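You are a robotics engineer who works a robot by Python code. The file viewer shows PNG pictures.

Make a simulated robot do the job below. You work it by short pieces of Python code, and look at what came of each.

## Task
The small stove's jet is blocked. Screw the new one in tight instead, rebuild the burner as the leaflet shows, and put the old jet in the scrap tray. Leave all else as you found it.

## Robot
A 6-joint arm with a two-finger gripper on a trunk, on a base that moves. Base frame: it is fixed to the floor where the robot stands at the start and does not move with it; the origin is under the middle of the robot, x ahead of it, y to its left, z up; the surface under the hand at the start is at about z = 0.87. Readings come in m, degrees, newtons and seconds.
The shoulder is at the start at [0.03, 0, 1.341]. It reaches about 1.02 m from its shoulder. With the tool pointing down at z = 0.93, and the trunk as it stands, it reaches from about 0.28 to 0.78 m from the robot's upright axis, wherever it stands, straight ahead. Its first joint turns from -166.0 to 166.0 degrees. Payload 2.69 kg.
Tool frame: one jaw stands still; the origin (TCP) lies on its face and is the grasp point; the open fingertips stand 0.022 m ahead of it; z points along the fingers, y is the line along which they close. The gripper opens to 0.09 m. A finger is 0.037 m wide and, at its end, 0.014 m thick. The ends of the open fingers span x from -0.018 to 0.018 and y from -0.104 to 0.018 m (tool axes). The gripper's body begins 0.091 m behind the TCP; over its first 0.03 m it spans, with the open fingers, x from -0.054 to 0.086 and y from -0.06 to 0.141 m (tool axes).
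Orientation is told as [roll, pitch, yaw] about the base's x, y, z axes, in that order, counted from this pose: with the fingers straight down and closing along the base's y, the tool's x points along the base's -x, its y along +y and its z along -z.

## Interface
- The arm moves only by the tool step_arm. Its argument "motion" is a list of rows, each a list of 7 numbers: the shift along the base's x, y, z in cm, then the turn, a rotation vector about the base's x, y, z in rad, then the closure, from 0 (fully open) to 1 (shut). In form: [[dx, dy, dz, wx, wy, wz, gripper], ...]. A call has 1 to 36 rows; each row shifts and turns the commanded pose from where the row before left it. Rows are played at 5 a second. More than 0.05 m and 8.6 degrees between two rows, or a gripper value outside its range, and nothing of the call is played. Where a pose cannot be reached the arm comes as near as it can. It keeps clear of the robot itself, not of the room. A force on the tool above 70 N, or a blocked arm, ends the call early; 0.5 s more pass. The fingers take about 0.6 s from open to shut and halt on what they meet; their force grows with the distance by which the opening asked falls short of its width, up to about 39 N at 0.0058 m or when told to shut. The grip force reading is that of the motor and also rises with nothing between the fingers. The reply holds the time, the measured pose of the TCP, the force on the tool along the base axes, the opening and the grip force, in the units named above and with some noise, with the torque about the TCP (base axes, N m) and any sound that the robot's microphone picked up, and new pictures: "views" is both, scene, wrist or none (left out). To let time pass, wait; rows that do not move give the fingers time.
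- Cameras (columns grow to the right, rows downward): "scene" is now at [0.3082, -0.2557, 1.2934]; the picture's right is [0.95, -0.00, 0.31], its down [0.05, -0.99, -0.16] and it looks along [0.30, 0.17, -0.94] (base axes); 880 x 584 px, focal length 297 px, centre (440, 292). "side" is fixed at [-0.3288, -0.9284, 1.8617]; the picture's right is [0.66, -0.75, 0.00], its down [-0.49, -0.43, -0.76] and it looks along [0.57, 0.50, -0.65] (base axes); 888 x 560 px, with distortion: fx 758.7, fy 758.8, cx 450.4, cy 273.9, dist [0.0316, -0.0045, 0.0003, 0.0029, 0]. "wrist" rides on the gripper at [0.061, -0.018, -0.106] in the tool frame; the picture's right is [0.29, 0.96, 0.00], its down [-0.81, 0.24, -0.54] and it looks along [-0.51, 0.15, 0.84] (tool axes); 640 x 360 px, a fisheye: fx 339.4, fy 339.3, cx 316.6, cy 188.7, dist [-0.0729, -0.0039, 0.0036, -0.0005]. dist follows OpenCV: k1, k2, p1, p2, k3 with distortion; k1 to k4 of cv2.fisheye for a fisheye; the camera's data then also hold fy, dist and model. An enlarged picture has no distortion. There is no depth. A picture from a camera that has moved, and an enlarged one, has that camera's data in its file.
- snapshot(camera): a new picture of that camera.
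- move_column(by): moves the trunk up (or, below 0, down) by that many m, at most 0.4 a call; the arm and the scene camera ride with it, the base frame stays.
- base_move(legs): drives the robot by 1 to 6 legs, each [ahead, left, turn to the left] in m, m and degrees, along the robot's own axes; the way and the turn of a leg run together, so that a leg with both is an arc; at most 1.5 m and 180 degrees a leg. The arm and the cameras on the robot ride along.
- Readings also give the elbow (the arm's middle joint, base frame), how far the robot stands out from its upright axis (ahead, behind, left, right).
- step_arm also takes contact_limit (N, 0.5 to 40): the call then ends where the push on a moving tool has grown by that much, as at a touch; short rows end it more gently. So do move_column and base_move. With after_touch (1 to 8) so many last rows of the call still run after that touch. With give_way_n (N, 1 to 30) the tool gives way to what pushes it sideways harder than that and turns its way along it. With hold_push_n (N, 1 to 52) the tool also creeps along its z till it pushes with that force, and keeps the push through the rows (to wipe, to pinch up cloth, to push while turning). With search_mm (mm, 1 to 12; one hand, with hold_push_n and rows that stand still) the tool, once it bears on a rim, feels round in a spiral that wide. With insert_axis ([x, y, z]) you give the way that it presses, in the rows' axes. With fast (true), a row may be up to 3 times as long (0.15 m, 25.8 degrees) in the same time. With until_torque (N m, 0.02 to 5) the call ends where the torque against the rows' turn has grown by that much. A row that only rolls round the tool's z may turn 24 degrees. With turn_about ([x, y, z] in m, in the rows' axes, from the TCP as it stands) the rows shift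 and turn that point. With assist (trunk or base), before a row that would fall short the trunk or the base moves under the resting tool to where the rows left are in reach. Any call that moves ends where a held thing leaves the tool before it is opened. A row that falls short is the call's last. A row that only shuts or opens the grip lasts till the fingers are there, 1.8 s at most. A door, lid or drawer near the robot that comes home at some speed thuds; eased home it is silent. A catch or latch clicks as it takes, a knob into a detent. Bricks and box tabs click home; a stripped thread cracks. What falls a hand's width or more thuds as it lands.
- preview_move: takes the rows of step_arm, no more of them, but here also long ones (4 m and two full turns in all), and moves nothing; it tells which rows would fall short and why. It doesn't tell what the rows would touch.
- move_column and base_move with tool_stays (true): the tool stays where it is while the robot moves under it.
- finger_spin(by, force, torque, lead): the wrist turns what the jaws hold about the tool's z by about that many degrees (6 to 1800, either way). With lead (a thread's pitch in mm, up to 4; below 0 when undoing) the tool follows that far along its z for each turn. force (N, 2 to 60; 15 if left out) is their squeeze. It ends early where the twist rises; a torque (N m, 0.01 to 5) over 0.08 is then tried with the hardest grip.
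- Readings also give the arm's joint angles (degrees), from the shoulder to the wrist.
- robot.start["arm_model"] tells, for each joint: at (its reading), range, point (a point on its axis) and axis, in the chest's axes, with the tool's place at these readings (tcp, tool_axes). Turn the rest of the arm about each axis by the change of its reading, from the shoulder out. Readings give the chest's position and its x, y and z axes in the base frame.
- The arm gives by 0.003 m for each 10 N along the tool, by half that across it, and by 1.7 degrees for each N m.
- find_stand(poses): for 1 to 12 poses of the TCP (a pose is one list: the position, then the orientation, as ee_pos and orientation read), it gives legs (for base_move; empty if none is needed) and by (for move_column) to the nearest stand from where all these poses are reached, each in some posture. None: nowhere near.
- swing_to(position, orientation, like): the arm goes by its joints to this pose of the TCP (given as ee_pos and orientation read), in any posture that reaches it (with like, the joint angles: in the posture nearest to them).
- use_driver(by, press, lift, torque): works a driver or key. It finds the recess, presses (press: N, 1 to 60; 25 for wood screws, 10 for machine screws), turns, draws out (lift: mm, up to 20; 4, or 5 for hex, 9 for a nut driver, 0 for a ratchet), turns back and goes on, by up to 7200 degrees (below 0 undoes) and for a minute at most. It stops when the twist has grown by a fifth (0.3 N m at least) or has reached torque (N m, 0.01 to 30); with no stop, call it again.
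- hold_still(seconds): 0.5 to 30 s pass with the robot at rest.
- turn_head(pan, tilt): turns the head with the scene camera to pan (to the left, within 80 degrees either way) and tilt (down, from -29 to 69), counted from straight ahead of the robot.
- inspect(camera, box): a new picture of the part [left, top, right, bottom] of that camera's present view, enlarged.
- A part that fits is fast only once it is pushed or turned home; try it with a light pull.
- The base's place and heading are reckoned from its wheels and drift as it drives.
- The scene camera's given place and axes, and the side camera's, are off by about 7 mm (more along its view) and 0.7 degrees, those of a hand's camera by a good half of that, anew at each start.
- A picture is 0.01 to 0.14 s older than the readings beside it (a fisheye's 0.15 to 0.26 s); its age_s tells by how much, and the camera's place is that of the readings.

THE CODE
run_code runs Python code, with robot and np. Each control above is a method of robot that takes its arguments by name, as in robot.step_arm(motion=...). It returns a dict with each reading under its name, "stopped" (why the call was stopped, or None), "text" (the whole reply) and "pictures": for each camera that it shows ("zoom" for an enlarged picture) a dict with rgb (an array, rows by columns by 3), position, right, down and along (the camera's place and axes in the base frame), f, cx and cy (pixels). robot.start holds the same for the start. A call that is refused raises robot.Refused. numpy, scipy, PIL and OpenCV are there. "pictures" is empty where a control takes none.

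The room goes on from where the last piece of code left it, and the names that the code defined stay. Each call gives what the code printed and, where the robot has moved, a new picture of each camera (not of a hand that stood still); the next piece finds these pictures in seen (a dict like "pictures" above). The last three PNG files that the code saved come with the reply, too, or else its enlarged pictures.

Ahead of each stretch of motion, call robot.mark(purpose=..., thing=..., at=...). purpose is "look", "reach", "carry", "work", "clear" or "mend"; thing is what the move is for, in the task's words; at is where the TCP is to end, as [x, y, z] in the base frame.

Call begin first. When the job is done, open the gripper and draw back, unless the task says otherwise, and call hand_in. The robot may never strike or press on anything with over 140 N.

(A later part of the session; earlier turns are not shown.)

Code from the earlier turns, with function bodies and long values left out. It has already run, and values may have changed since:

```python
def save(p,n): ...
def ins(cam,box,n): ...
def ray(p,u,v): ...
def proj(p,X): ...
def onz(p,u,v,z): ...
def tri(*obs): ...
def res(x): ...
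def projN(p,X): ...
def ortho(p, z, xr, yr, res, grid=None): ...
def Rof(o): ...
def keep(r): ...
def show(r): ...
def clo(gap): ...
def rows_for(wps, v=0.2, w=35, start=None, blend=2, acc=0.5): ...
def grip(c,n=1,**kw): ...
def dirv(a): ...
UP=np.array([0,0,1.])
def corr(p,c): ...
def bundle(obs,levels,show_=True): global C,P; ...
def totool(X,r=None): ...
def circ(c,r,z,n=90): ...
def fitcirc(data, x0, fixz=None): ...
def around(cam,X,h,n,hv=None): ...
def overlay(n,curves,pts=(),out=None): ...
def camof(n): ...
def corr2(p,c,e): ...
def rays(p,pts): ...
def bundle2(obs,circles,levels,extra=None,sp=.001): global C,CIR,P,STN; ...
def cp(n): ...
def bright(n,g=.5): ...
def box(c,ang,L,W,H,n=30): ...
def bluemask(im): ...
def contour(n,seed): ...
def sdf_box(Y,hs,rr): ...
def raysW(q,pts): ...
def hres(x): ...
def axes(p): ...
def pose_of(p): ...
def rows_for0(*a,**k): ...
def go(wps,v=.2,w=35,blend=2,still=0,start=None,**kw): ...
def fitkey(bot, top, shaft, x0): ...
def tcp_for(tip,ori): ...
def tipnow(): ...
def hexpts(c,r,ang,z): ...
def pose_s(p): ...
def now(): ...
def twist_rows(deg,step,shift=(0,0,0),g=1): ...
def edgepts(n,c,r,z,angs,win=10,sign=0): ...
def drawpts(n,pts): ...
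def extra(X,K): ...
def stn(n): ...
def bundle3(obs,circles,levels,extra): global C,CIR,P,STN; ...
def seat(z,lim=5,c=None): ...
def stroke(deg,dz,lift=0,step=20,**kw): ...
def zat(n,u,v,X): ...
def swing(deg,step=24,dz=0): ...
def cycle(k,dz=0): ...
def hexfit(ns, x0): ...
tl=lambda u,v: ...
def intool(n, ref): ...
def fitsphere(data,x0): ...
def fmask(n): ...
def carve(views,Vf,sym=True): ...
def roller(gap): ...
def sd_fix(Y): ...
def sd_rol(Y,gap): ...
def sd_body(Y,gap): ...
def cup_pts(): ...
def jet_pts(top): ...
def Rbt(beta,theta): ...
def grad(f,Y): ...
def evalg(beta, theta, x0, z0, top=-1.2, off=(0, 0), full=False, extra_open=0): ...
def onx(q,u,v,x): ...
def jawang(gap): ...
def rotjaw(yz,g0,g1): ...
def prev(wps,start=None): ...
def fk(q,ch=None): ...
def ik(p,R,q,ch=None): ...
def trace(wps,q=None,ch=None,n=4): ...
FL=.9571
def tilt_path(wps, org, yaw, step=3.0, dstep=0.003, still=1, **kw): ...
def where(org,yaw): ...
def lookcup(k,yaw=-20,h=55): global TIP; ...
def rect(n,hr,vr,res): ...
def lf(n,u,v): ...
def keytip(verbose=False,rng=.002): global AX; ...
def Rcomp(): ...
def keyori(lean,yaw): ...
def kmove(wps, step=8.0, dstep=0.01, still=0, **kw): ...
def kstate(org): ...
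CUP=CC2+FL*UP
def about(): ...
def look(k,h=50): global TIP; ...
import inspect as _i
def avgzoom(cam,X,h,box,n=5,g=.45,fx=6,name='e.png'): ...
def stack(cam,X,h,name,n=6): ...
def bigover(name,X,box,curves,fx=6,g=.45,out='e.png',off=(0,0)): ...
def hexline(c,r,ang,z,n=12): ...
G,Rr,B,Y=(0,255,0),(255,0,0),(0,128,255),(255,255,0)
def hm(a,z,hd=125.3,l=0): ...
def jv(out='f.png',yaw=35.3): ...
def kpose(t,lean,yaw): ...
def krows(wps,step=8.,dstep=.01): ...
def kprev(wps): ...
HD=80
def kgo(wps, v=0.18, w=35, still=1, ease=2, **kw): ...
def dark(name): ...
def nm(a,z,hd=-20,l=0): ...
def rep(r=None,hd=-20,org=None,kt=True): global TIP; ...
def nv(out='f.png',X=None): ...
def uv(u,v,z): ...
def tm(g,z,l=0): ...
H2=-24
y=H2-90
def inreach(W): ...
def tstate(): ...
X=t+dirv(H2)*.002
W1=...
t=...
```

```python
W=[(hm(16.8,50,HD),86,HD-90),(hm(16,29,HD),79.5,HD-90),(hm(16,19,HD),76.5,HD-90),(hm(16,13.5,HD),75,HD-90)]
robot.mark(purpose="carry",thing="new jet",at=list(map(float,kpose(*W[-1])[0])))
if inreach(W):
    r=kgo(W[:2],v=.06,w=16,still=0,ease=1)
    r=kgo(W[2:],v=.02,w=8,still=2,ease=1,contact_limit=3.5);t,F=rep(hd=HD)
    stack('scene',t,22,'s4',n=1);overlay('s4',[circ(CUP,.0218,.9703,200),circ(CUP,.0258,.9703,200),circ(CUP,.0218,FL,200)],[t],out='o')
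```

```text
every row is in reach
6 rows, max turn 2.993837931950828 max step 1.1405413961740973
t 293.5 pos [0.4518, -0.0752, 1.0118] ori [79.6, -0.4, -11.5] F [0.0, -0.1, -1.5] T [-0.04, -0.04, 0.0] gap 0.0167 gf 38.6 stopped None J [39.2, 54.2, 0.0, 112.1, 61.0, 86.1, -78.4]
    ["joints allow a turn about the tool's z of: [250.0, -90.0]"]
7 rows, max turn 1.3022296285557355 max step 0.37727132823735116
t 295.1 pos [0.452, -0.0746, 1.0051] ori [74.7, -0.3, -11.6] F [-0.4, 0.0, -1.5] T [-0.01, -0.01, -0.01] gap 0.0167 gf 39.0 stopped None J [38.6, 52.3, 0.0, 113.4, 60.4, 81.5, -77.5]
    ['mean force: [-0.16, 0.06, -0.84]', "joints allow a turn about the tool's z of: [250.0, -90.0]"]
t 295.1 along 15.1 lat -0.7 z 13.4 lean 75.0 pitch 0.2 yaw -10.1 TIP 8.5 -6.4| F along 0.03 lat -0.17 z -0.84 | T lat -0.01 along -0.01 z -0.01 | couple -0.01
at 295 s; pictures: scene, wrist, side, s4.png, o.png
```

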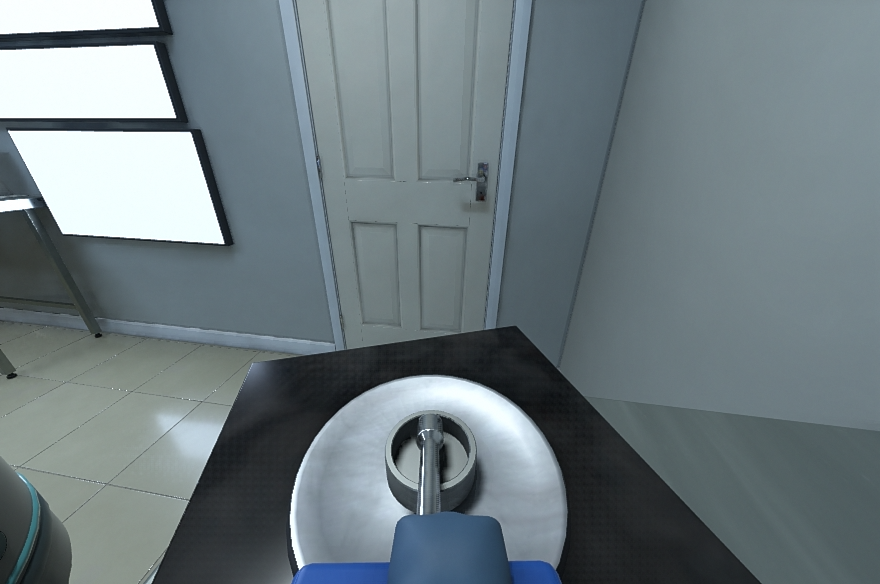

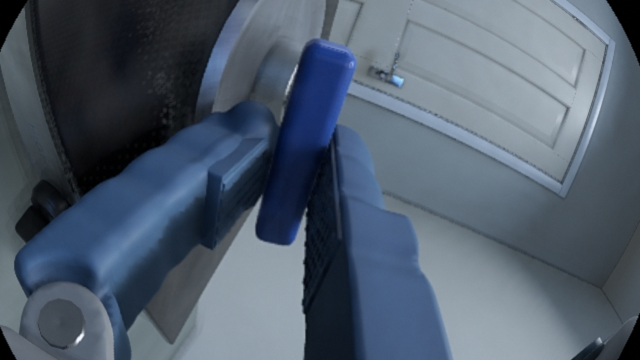

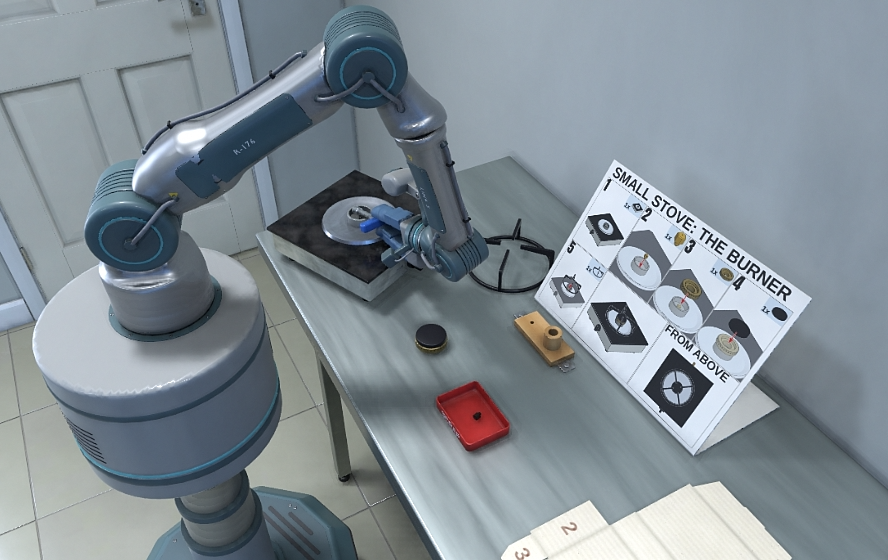

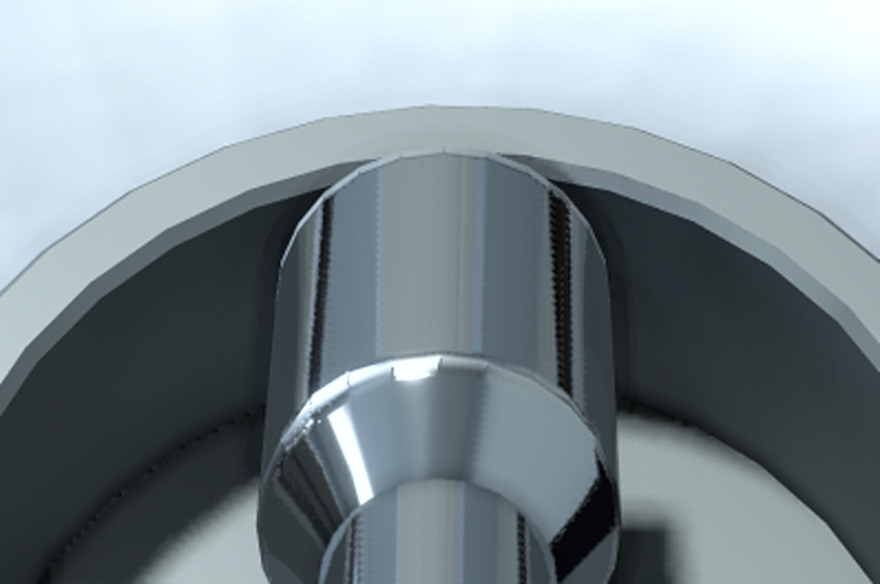

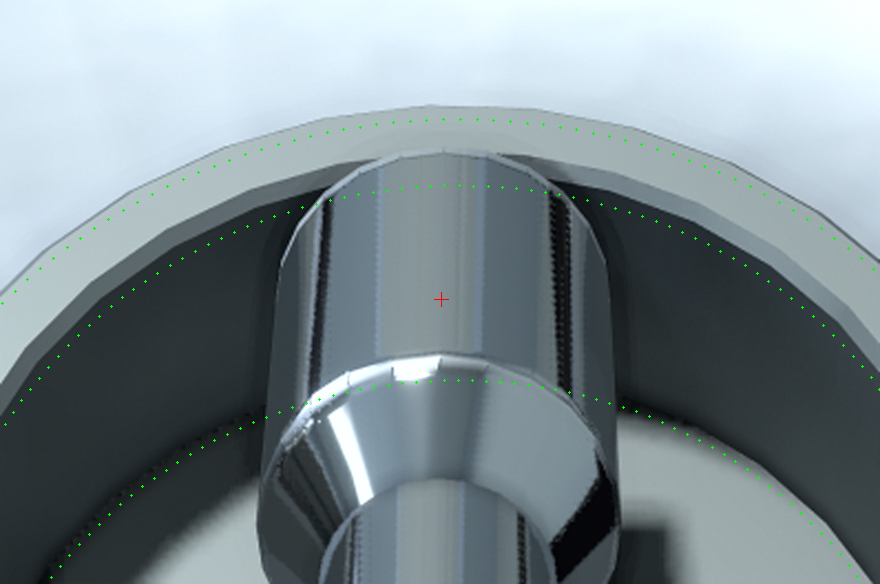

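```python
W=[(hm(16.8,11.6,HD),73.5,HD-90),(hm(17.2,9.6,HD),66,HD-90),(hm(16.7,8.5,HD),56,HD-90)]
r=kgo(W,v=.012,w=12,still=2,ease=1,contact_limit=3.5);t,F=rep(hd=HD)
stack('side',CUP+.008*UP,8,'d4',n=1);stack('scene',t,22,'s4',n=1);
```

```text
12 rows, max turn 2.396879675659468 max step 0.14794278416836557
t 297.7 pos [0.4562, -0.0566, 1.0299] ori [56.0, -0.9, -11.1] F [0.3, 0.7, -1.7] T [-0.03, 0.04, 0.0] gap 0.0167 gf 39.2 stopped None J [33.0, 38.3, 0.0, 120.2, 58.1, 65.7, -69.4]
    ['mean force: [-0.05, -0.32, -0.83]', "joints allow a turn about the tool's z of: [240.0, -100.0]"]
t 297.7 along 16.5 lat 1.2 z 9.2 lean 56.0 pitch -0.1 yaw -9.8 TIP 8.5 -6.7| F along -0.32 lat 0.01 z -0.83 | T lat -0.04 along 0.03 z 0.00 | couple -0.02
at 298 s; pictures: scene, wrist, side, d4.png, s4.png
```

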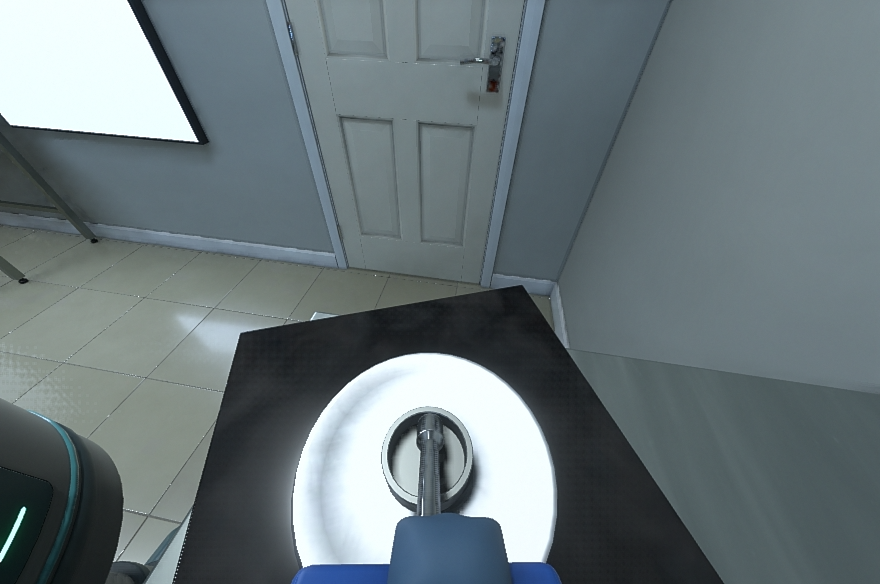

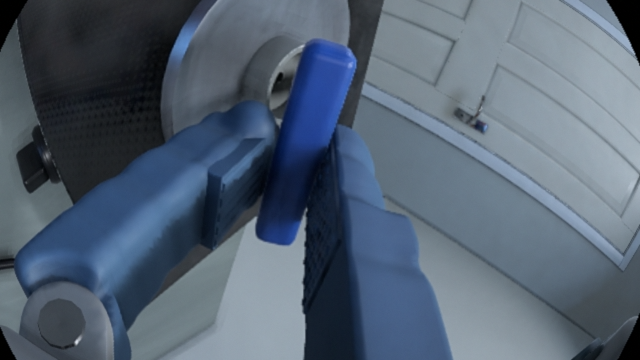

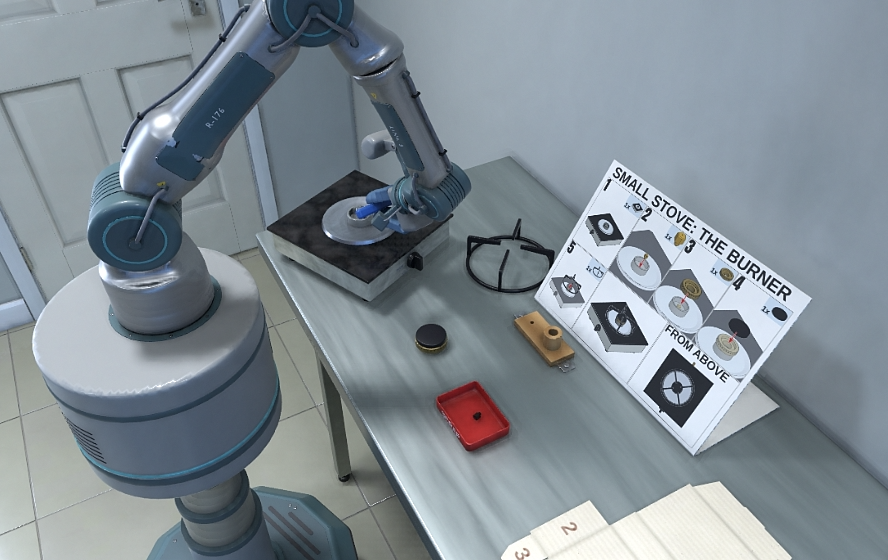

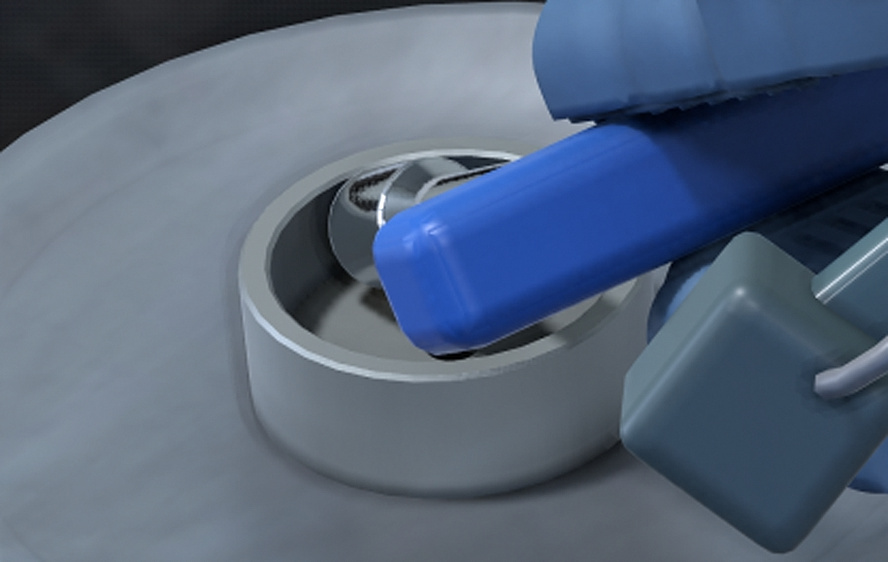

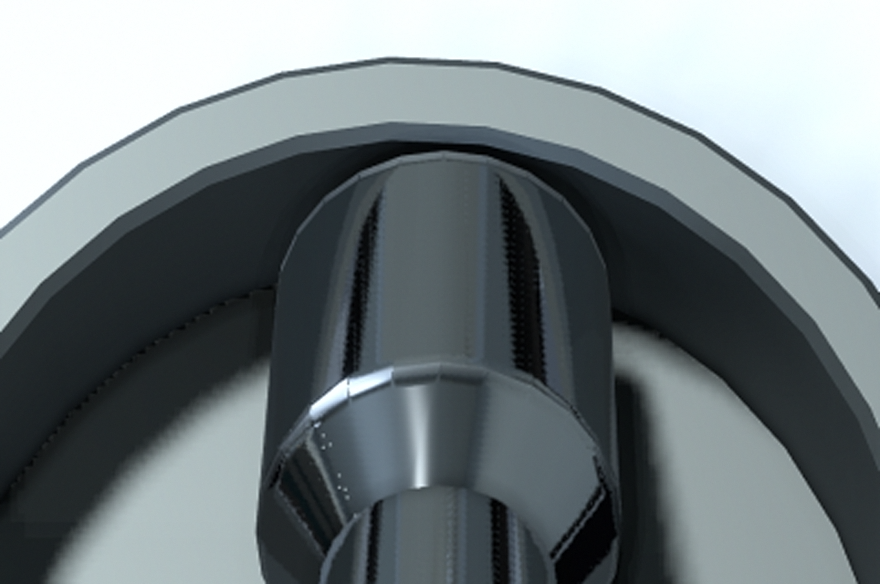

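```python
W=[(hm(16.3,7.8,HD,.8),53,HD-90),(hm(15.4,7.0,HD,.5),45,HD-90),(hm(14.2,6.6,HD),36,HD-90),(hm(12.2,6.4,HD),25,HD-90),(hm(10.5,6.0,HD),14,HD-90)]
if inreach(W):
    r=kgo(W,v=.012,w=14,still=2,ease=1,contact_limit=3.5);t,F=rep(hd=HD)
    stack('side',CUP+.008*UP,8,'d4',n=2);bright('d4',.6);stack('scene',t,22,'s4',n=1);
```

```text
every row is in reach
19 rows, max turn 2.6300131191049805 max step 0.08813356906287248
t 302.5 pos [0.4657, -0.0011, 1.0628] ori [14.0, -1.3, -10.3] F [0.4, -0.3, -1.6] T [0.02, 0.04, 0.0] gap 0.0167 gf 38.5 stopped None J [7.6, 18.9, 0.0, 125.3, 24.1, 36.1, -17.1]
    ['mean force: [0.06, -0.21, -0.6]', "joints allow a turn about the tool's z of: [190.0, -150.0]"]
t 302.5 along 9.5 lat -1.4 z 4.6 lean 13.8 pitch 0.4 yaw -10.0 TIP 8.6 -7.2| F along -0.20 lat 0.10 z -0.60 | T lat 0.01 along 0.04 z 0.00 | couple 0.03
at 303 s; pictures: scene, wrist, side, d4.png, s4.png
```

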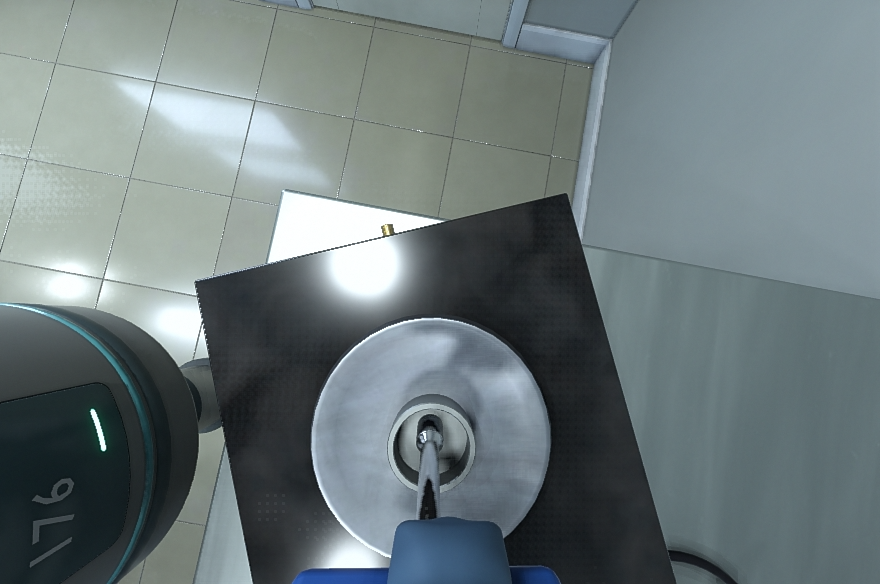

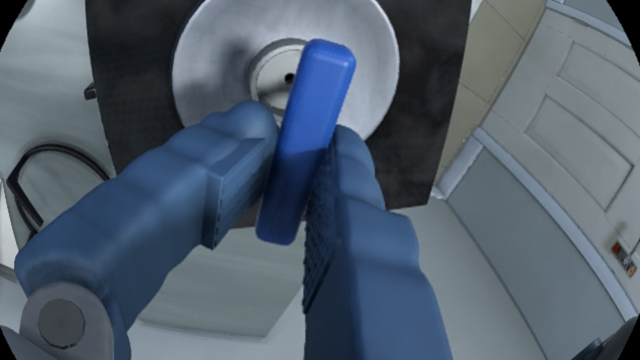

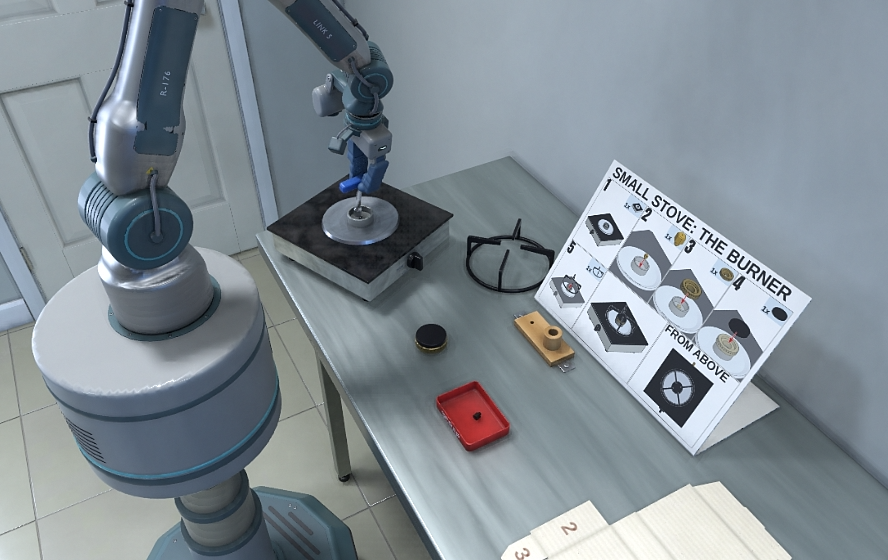

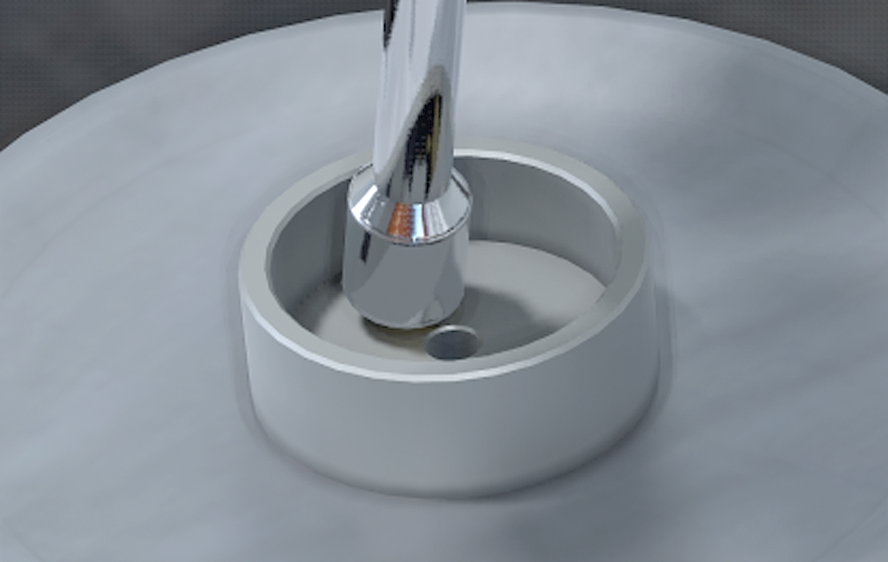

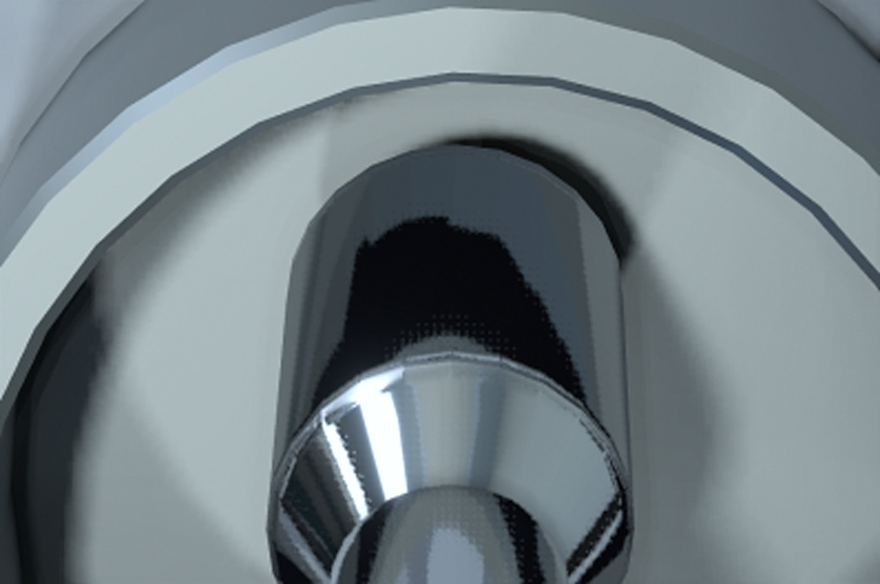

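```python
W=[(hm(5.5,4.6,HD,-.4),5,HD-90),(hm(2.5,4.6,HD),1,HD-90),(hm(-.3,4.6,HD),0,HD-90)]
r=kgo(W,v=.008,w=12,still=3,ease=1,contact_limit=2.5);t,F=rep(hd=HD)
stack('side',CUP+.003*UP,4,'d4',n=3);bigover('d4',CUP+.003*UP,(110,70),[(circ(CUP,.0035,FL),B),(circ(t,.0078,t[2]),Y)],fx=4,g=.5,out='f0.png')
```

```text
12 rows, max turn 2.2753671465044945 max step 0.15028012902802276
t 305.1 pos [0.4685, 0.0165, 1.0647] ori [0.3, -2.0, -9.9] F [0.5, -0.3, -0.2] T [0.07, -0.06, 0.0] gap 0.0167 gf 38.7 stopped None J [-2.1, 18.6, 0.0, 124.0, -0.3, 35.2, 12.3]
    ['mean force: [0.57, 0.88, -1.46]', "joints allow a turn about the tool's z of: [160.0, -180.0]"]
t 305.1 along -0.1 lat -0.2 z 5.1 lean -0.8 pitch -0.0 yaw -10.0 TIP 9.2 -8.7| F along 0.97 lat 0.41 z -1.46 | T lat 0.08 along -0.05 z 0.00 | couple -0.02
at 305 s; pictures: scene, wrist, side, d4.png, f0.png
```

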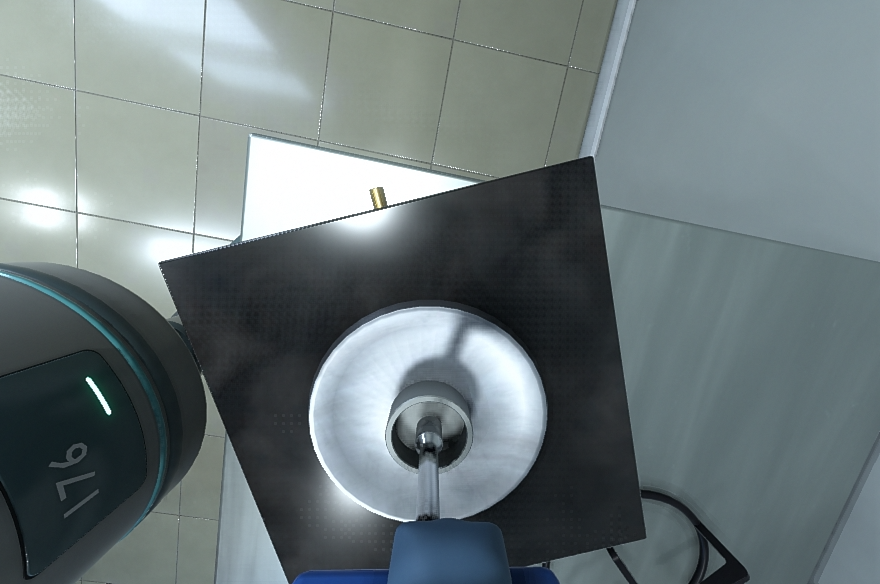

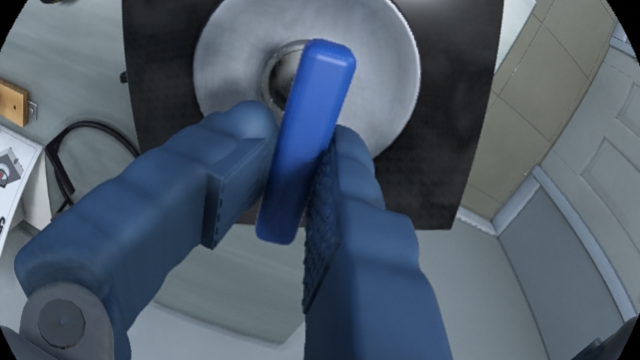

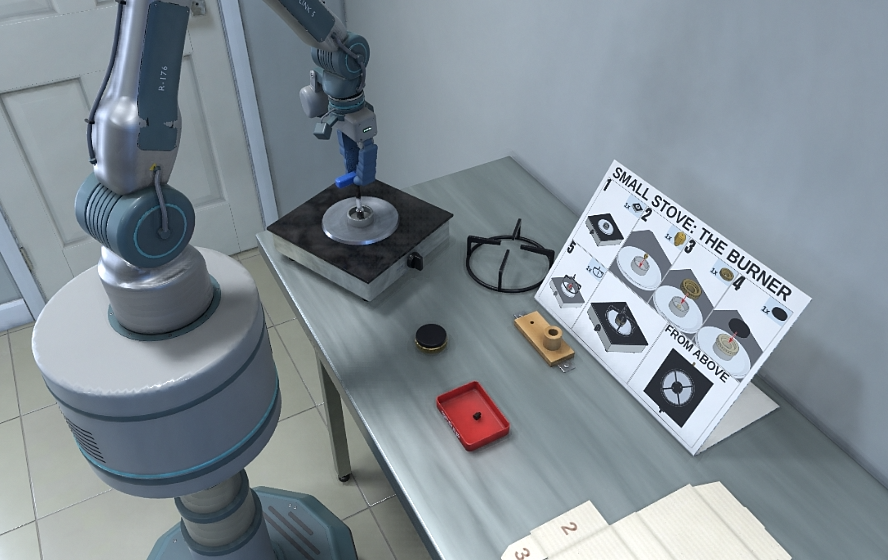

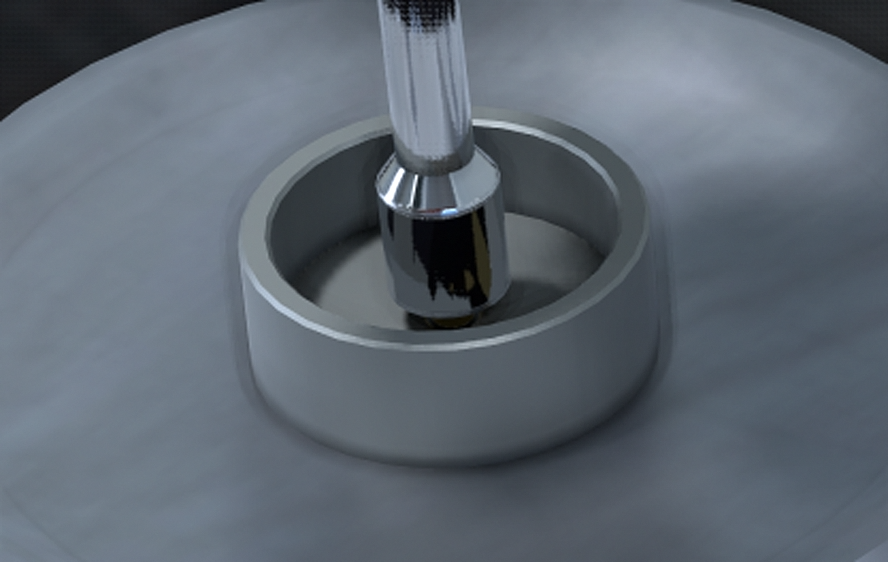

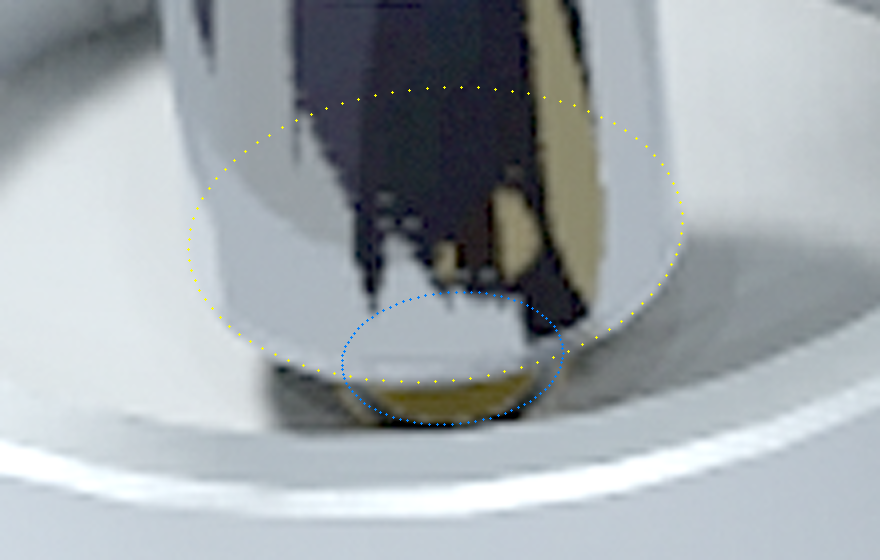

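```python
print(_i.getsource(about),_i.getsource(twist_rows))
OJ=np.array([CUP[0],CUP[1],FL]);ORG=CUP
robot.mark(purpose="work",thing="new jet",at=list(map(float,kpose(CUP+.0012*UP,0,-160)[0])))
r=kmove([(hm(.35,1.5,HD,.1),0,-10)],step=2,dstep=.0013,still=0,contact_limit=4);t,F=rep(hd=HD)
r=stroke(-148,0,step=16,until_torque=.3);t,F=rep(hd=HD)
```

```text
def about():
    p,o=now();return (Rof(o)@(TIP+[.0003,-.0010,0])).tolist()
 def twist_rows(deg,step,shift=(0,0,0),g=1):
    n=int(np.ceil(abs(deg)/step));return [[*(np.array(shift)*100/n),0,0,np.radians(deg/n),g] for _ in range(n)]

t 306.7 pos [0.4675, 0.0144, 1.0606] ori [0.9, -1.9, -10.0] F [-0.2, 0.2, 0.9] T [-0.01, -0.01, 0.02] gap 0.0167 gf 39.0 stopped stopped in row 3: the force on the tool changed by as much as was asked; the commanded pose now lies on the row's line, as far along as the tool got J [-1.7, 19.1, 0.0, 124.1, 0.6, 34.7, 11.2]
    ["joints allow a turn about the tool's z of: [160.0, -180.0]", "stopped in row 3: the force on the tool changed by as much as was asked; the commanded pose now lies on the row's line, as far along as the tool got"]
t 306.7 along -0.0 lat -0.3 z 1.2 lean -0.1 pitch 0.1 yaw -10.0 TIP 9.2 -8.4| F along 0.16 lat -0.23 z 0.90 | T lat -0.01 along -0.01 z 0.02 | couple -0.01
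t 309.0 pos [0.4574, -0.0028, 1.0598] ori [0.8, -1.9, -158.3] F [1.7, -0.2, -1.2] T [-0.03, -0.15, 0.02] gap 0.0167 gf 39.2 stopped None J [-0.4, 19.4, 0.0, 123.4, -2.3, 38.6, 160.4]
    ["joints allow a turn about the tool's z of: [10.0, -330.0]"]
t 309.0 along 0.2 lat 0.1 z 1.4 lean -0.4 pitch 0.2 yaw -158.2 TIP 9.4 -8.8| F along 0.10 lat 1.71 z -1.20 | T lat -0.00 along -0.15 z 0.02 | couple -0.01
at 309 s; pictures: scene, wrist, side, 1270_zoom.png, 1274_zoom.png
```

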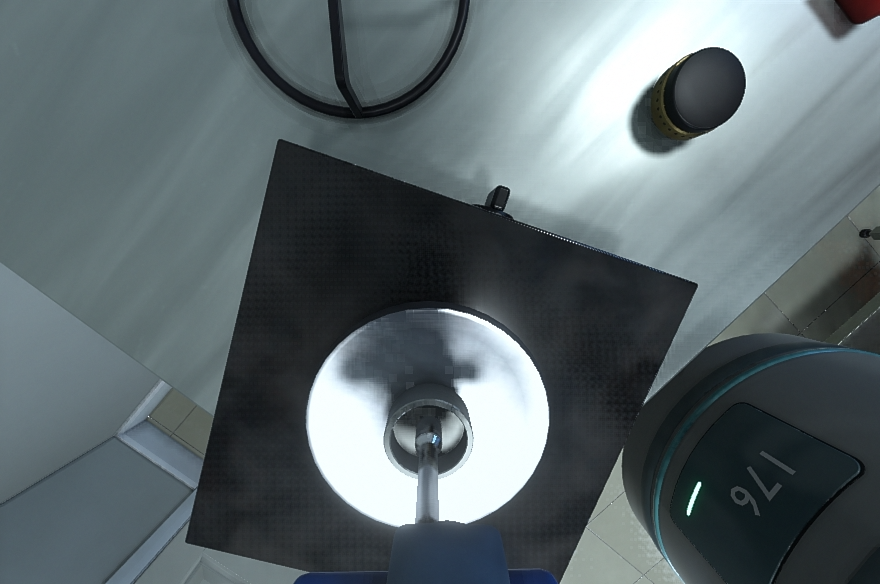

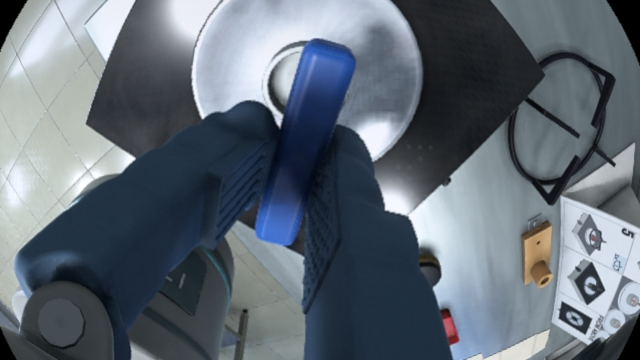

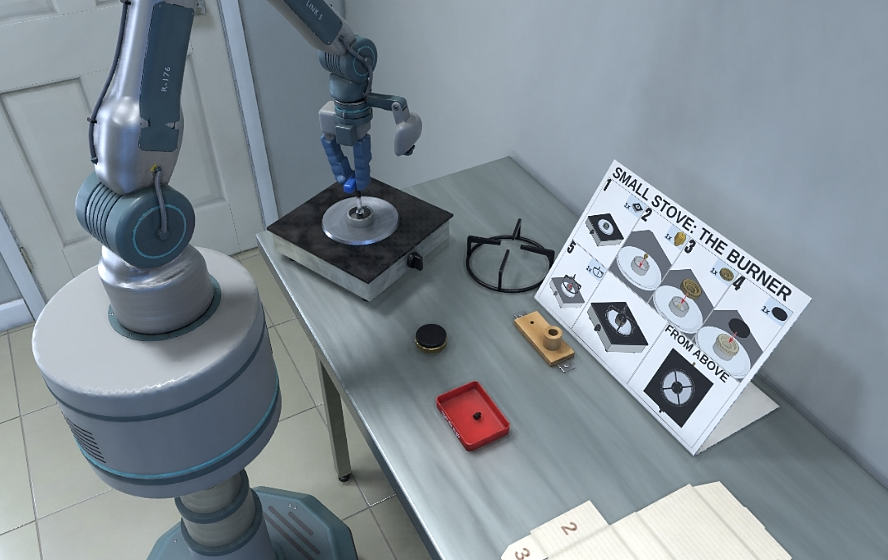

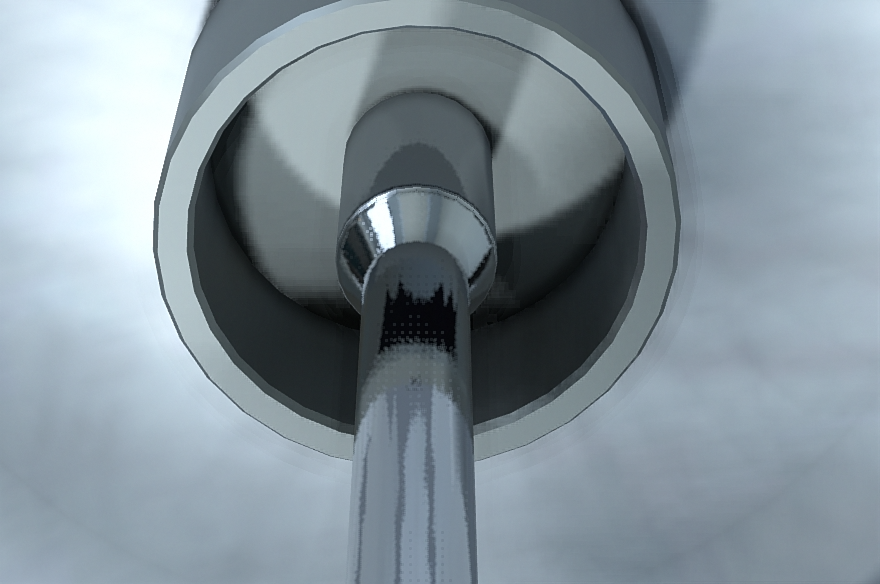

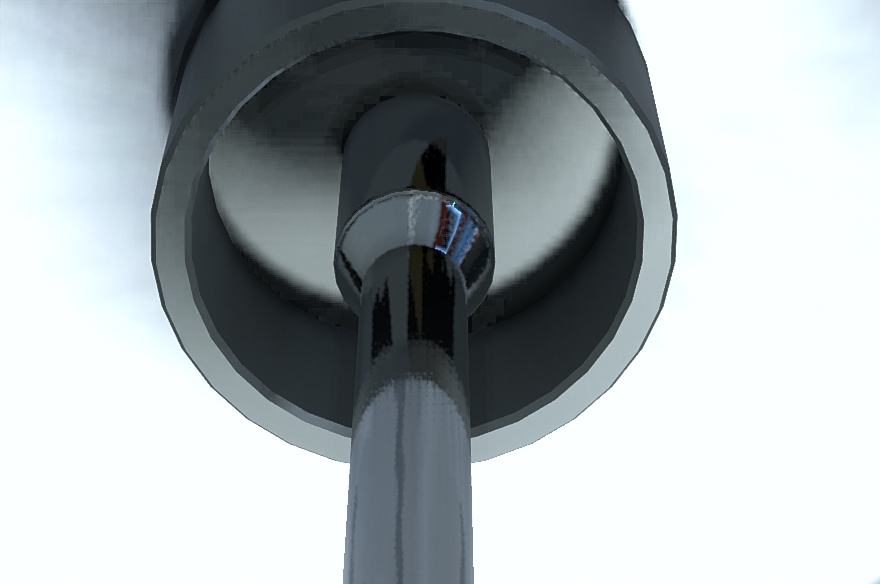

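```python
def back(deg,ztop):
    t=tipnow();dz=FL+ztop+.0028-t[2];body=deg-24;n=int(np.ceil(body/24));ang=[12]+[body/n]*n+[12]
    rows=[[0,0,dz*50,0,0,0,1]]*2+[[0]*6+[1]]+[[0,0,0,0,0,np.radians(a),1] for a in ang]
    r=keep(robot.step_arm(motion=rows,turn_about=about(),fast=True));return rep(hd=HD)
def jetview(ang,hs,out='f0.png'):
    X=CUP+.005*UP;stack('side',X,4,'d4',n=2);bigover('d4',X,(90,60),[(hexline(CUP,.00575,ang,FL+h_),c) for h_,c in zip(hs,(Rr,G))],fx=5,g=.6,out=out+'d.png')
    stack('scene',X,9,'s4',n=2);bigover('s4',X,(250,180),[(hexline(CUP,.00575,ang,FL+h_),c) for h_,c in zip(hs,(Rr,G))],fx=2,g=.6,out=out+'s.png')
t,F=back(304,.012)
jetview(145.8+90,(.0042,.0032),'j')
```

```text
t 313.2 along -0.2 lat -0.9 z 15.3 lean -0.4 pitch 0.0 yaw 145.8 TIP 8.9 -8.6| F along -0.13 lat -0.18 z -1.00 | T lat 0.03 along -0.01 z -0.02 | couple 0.05
at 313 s; pictures: scene, wrist, side, jd.png, s4.png, js.png
```

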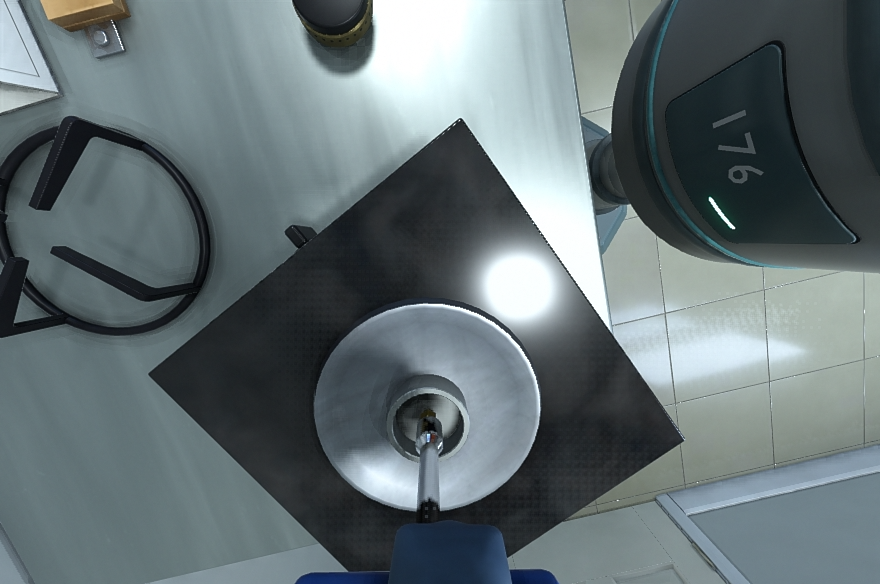

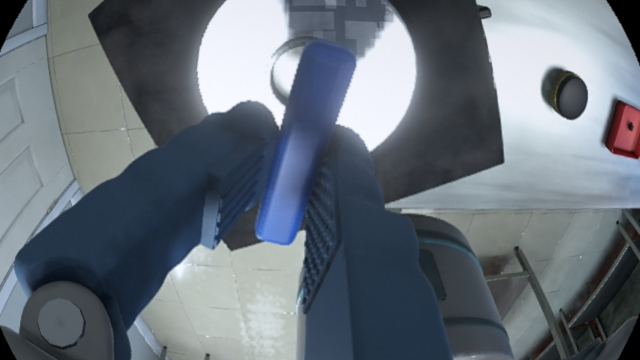

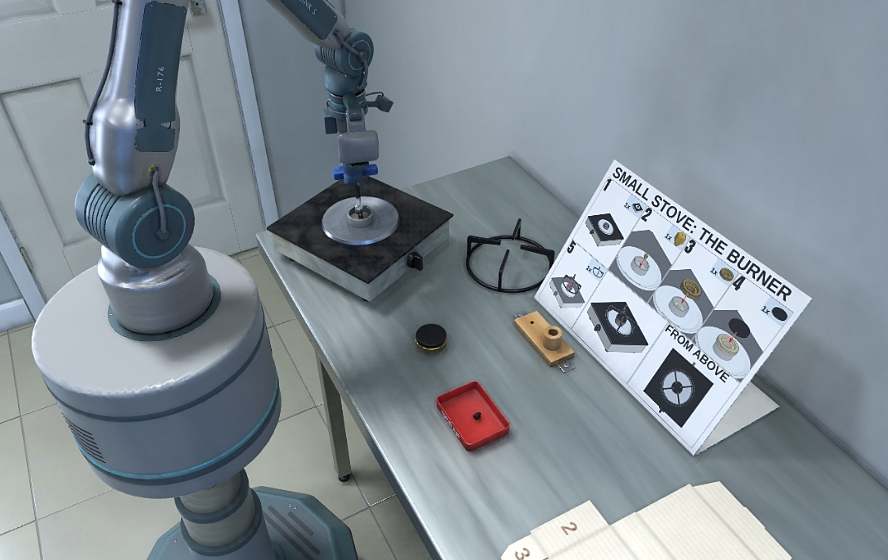

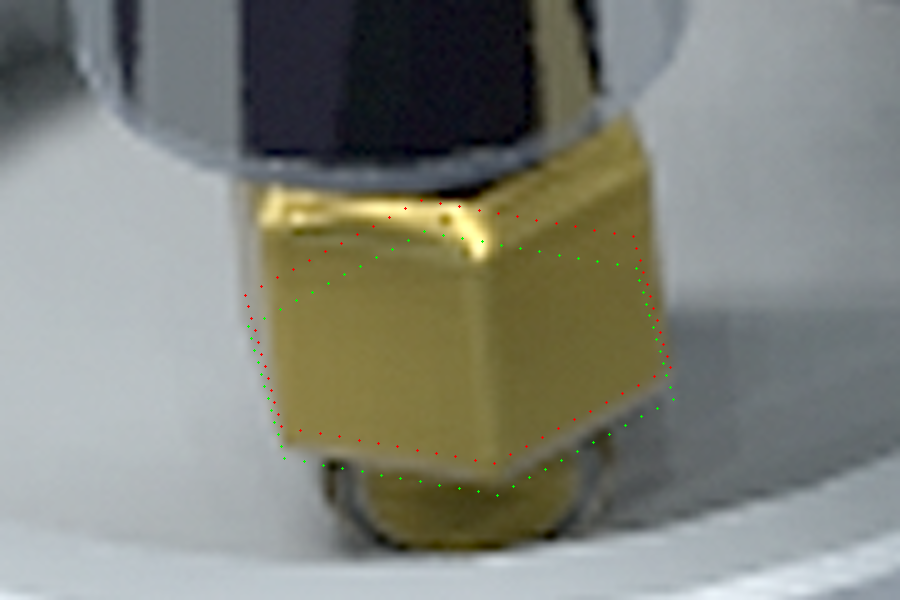

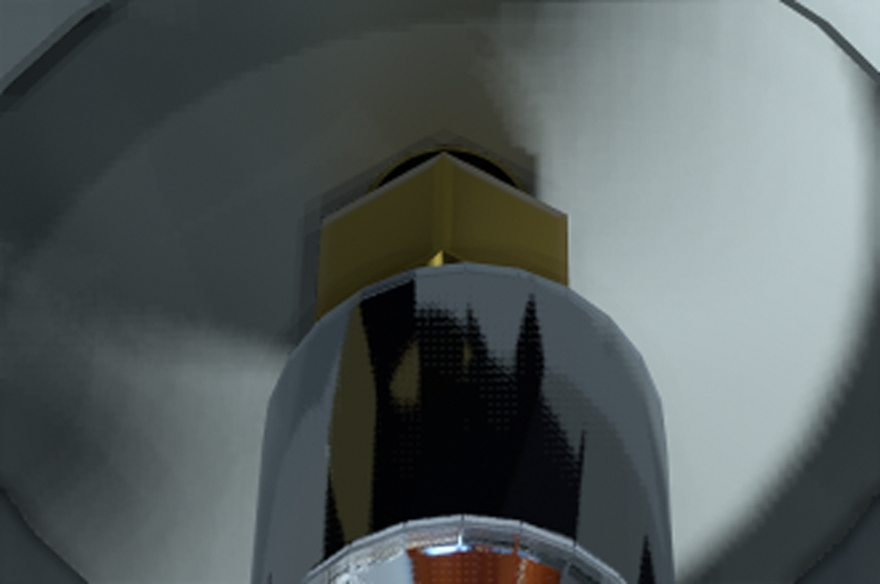

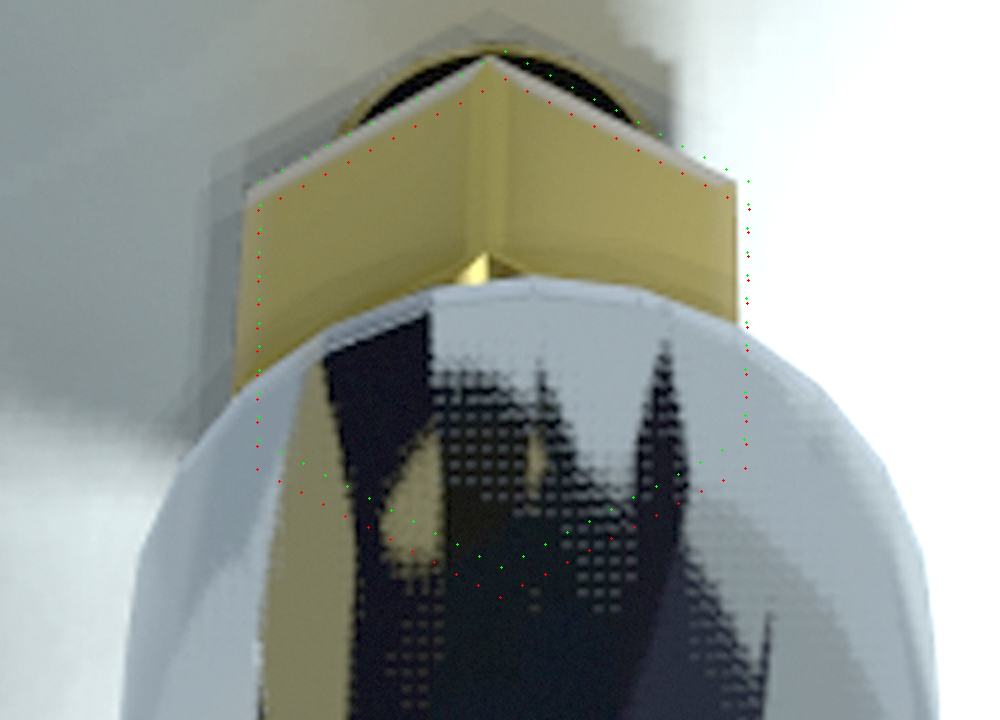

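```python
JC=CUP+.0002*dirv(-20)
def seat2(z=.0013,yaw=None):
    t,e=kstate(CUP);yaw=e[2] if yaw is None else yaw
    r=kmove([(np.array([JC[0],JC[1],t[2]-.0012]),0,yaw),(np.array([JC[0],JC[1],FL+z]),0,yaw)],step=3,dstep=.0035,contact_limit=4.5);return rep(hd=HD)
t,F=seat2(.0013)
if t[2]-FL<.003:
    r=stroke(-304,0,step=20,until_torque=.35);t,F=rep(hd=HD)
    if not r['stopped']:
        t,F=back(304,.011);yw=kstate(CUP)[1][2];jetview(yw+90,(.0032,.0022),'j')
```

```text
mouth [-0.9 -0.1 15.3] key lean/pitch/yaw [ -0.4   0.  145.8] TIP [ 0.0089 -0.0086  0.1015]
t 314.6 pos [0.4511, 0.0047, 1.0612] ori [1.5, -2.2, 145.9] F [-2.1, -0.2, -0.1] T [-0.03, 0.23, 0.02] gap 0.0167 gf 38.8 stopped None J [-0.6, 19.4, 0.0, 123.4, 0.1, 39.7, -145.4]
    ["joints allow a turn about the tool's z of: [310.0, -20.0]"]
t 314.6 along -0.2 lat -0.0 z 1.3 lean 0.5 pitch -0.5 yaw 145.8 TIP 8.8 -8.5| F along -0.56 lat -2.03 z -0.10 | T lat -0.07 along 0.22 z 0.02 | couple -0.02
t 318.4 pos [0.458, -0.0015, 1.0602] ori [1.5, -2.3, -158.2] F [-0.6, -3.1, 1.2] T [-0.22, 0.09, -0.01] gap 0.0167 gf 38.6 stopped None J [-1.2, 19.6, 0.0, 123.3, -3.6, 38.6, 162.1]
    ["joints allow a turn about the tool's z of: [10.0, -330.0]"]
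t 318.4 along -0.1 lat -0.0 z 0.3 lean 0.6 pitch -0.3 yaw -158.1 TIP 9.2 -8.3| F along -3.16 lat -0.05 z 1.20 | T lat -0.23 along 0.05 z -0.01 | couple 0.07
t 322.4 along 0.1 lat -0.2 z 13.5 lean 0.3 pitch -0.1 yaw 145.9 TIP 9.0 -8.2| F along 0.09 lat 1.10 z -1.10 | T lat 0.04 along -0.00 z 0.00 | couple 0.03
  mouth [-0.1  0.2 13.5] key lean/pitch/yaw [  0.3  -0.1 145.9] TIP [ 0.009  -0.0082  0.1015]
at 322 s; pictures: scene, wrist, side, jd.png, s4.png, js.png
```

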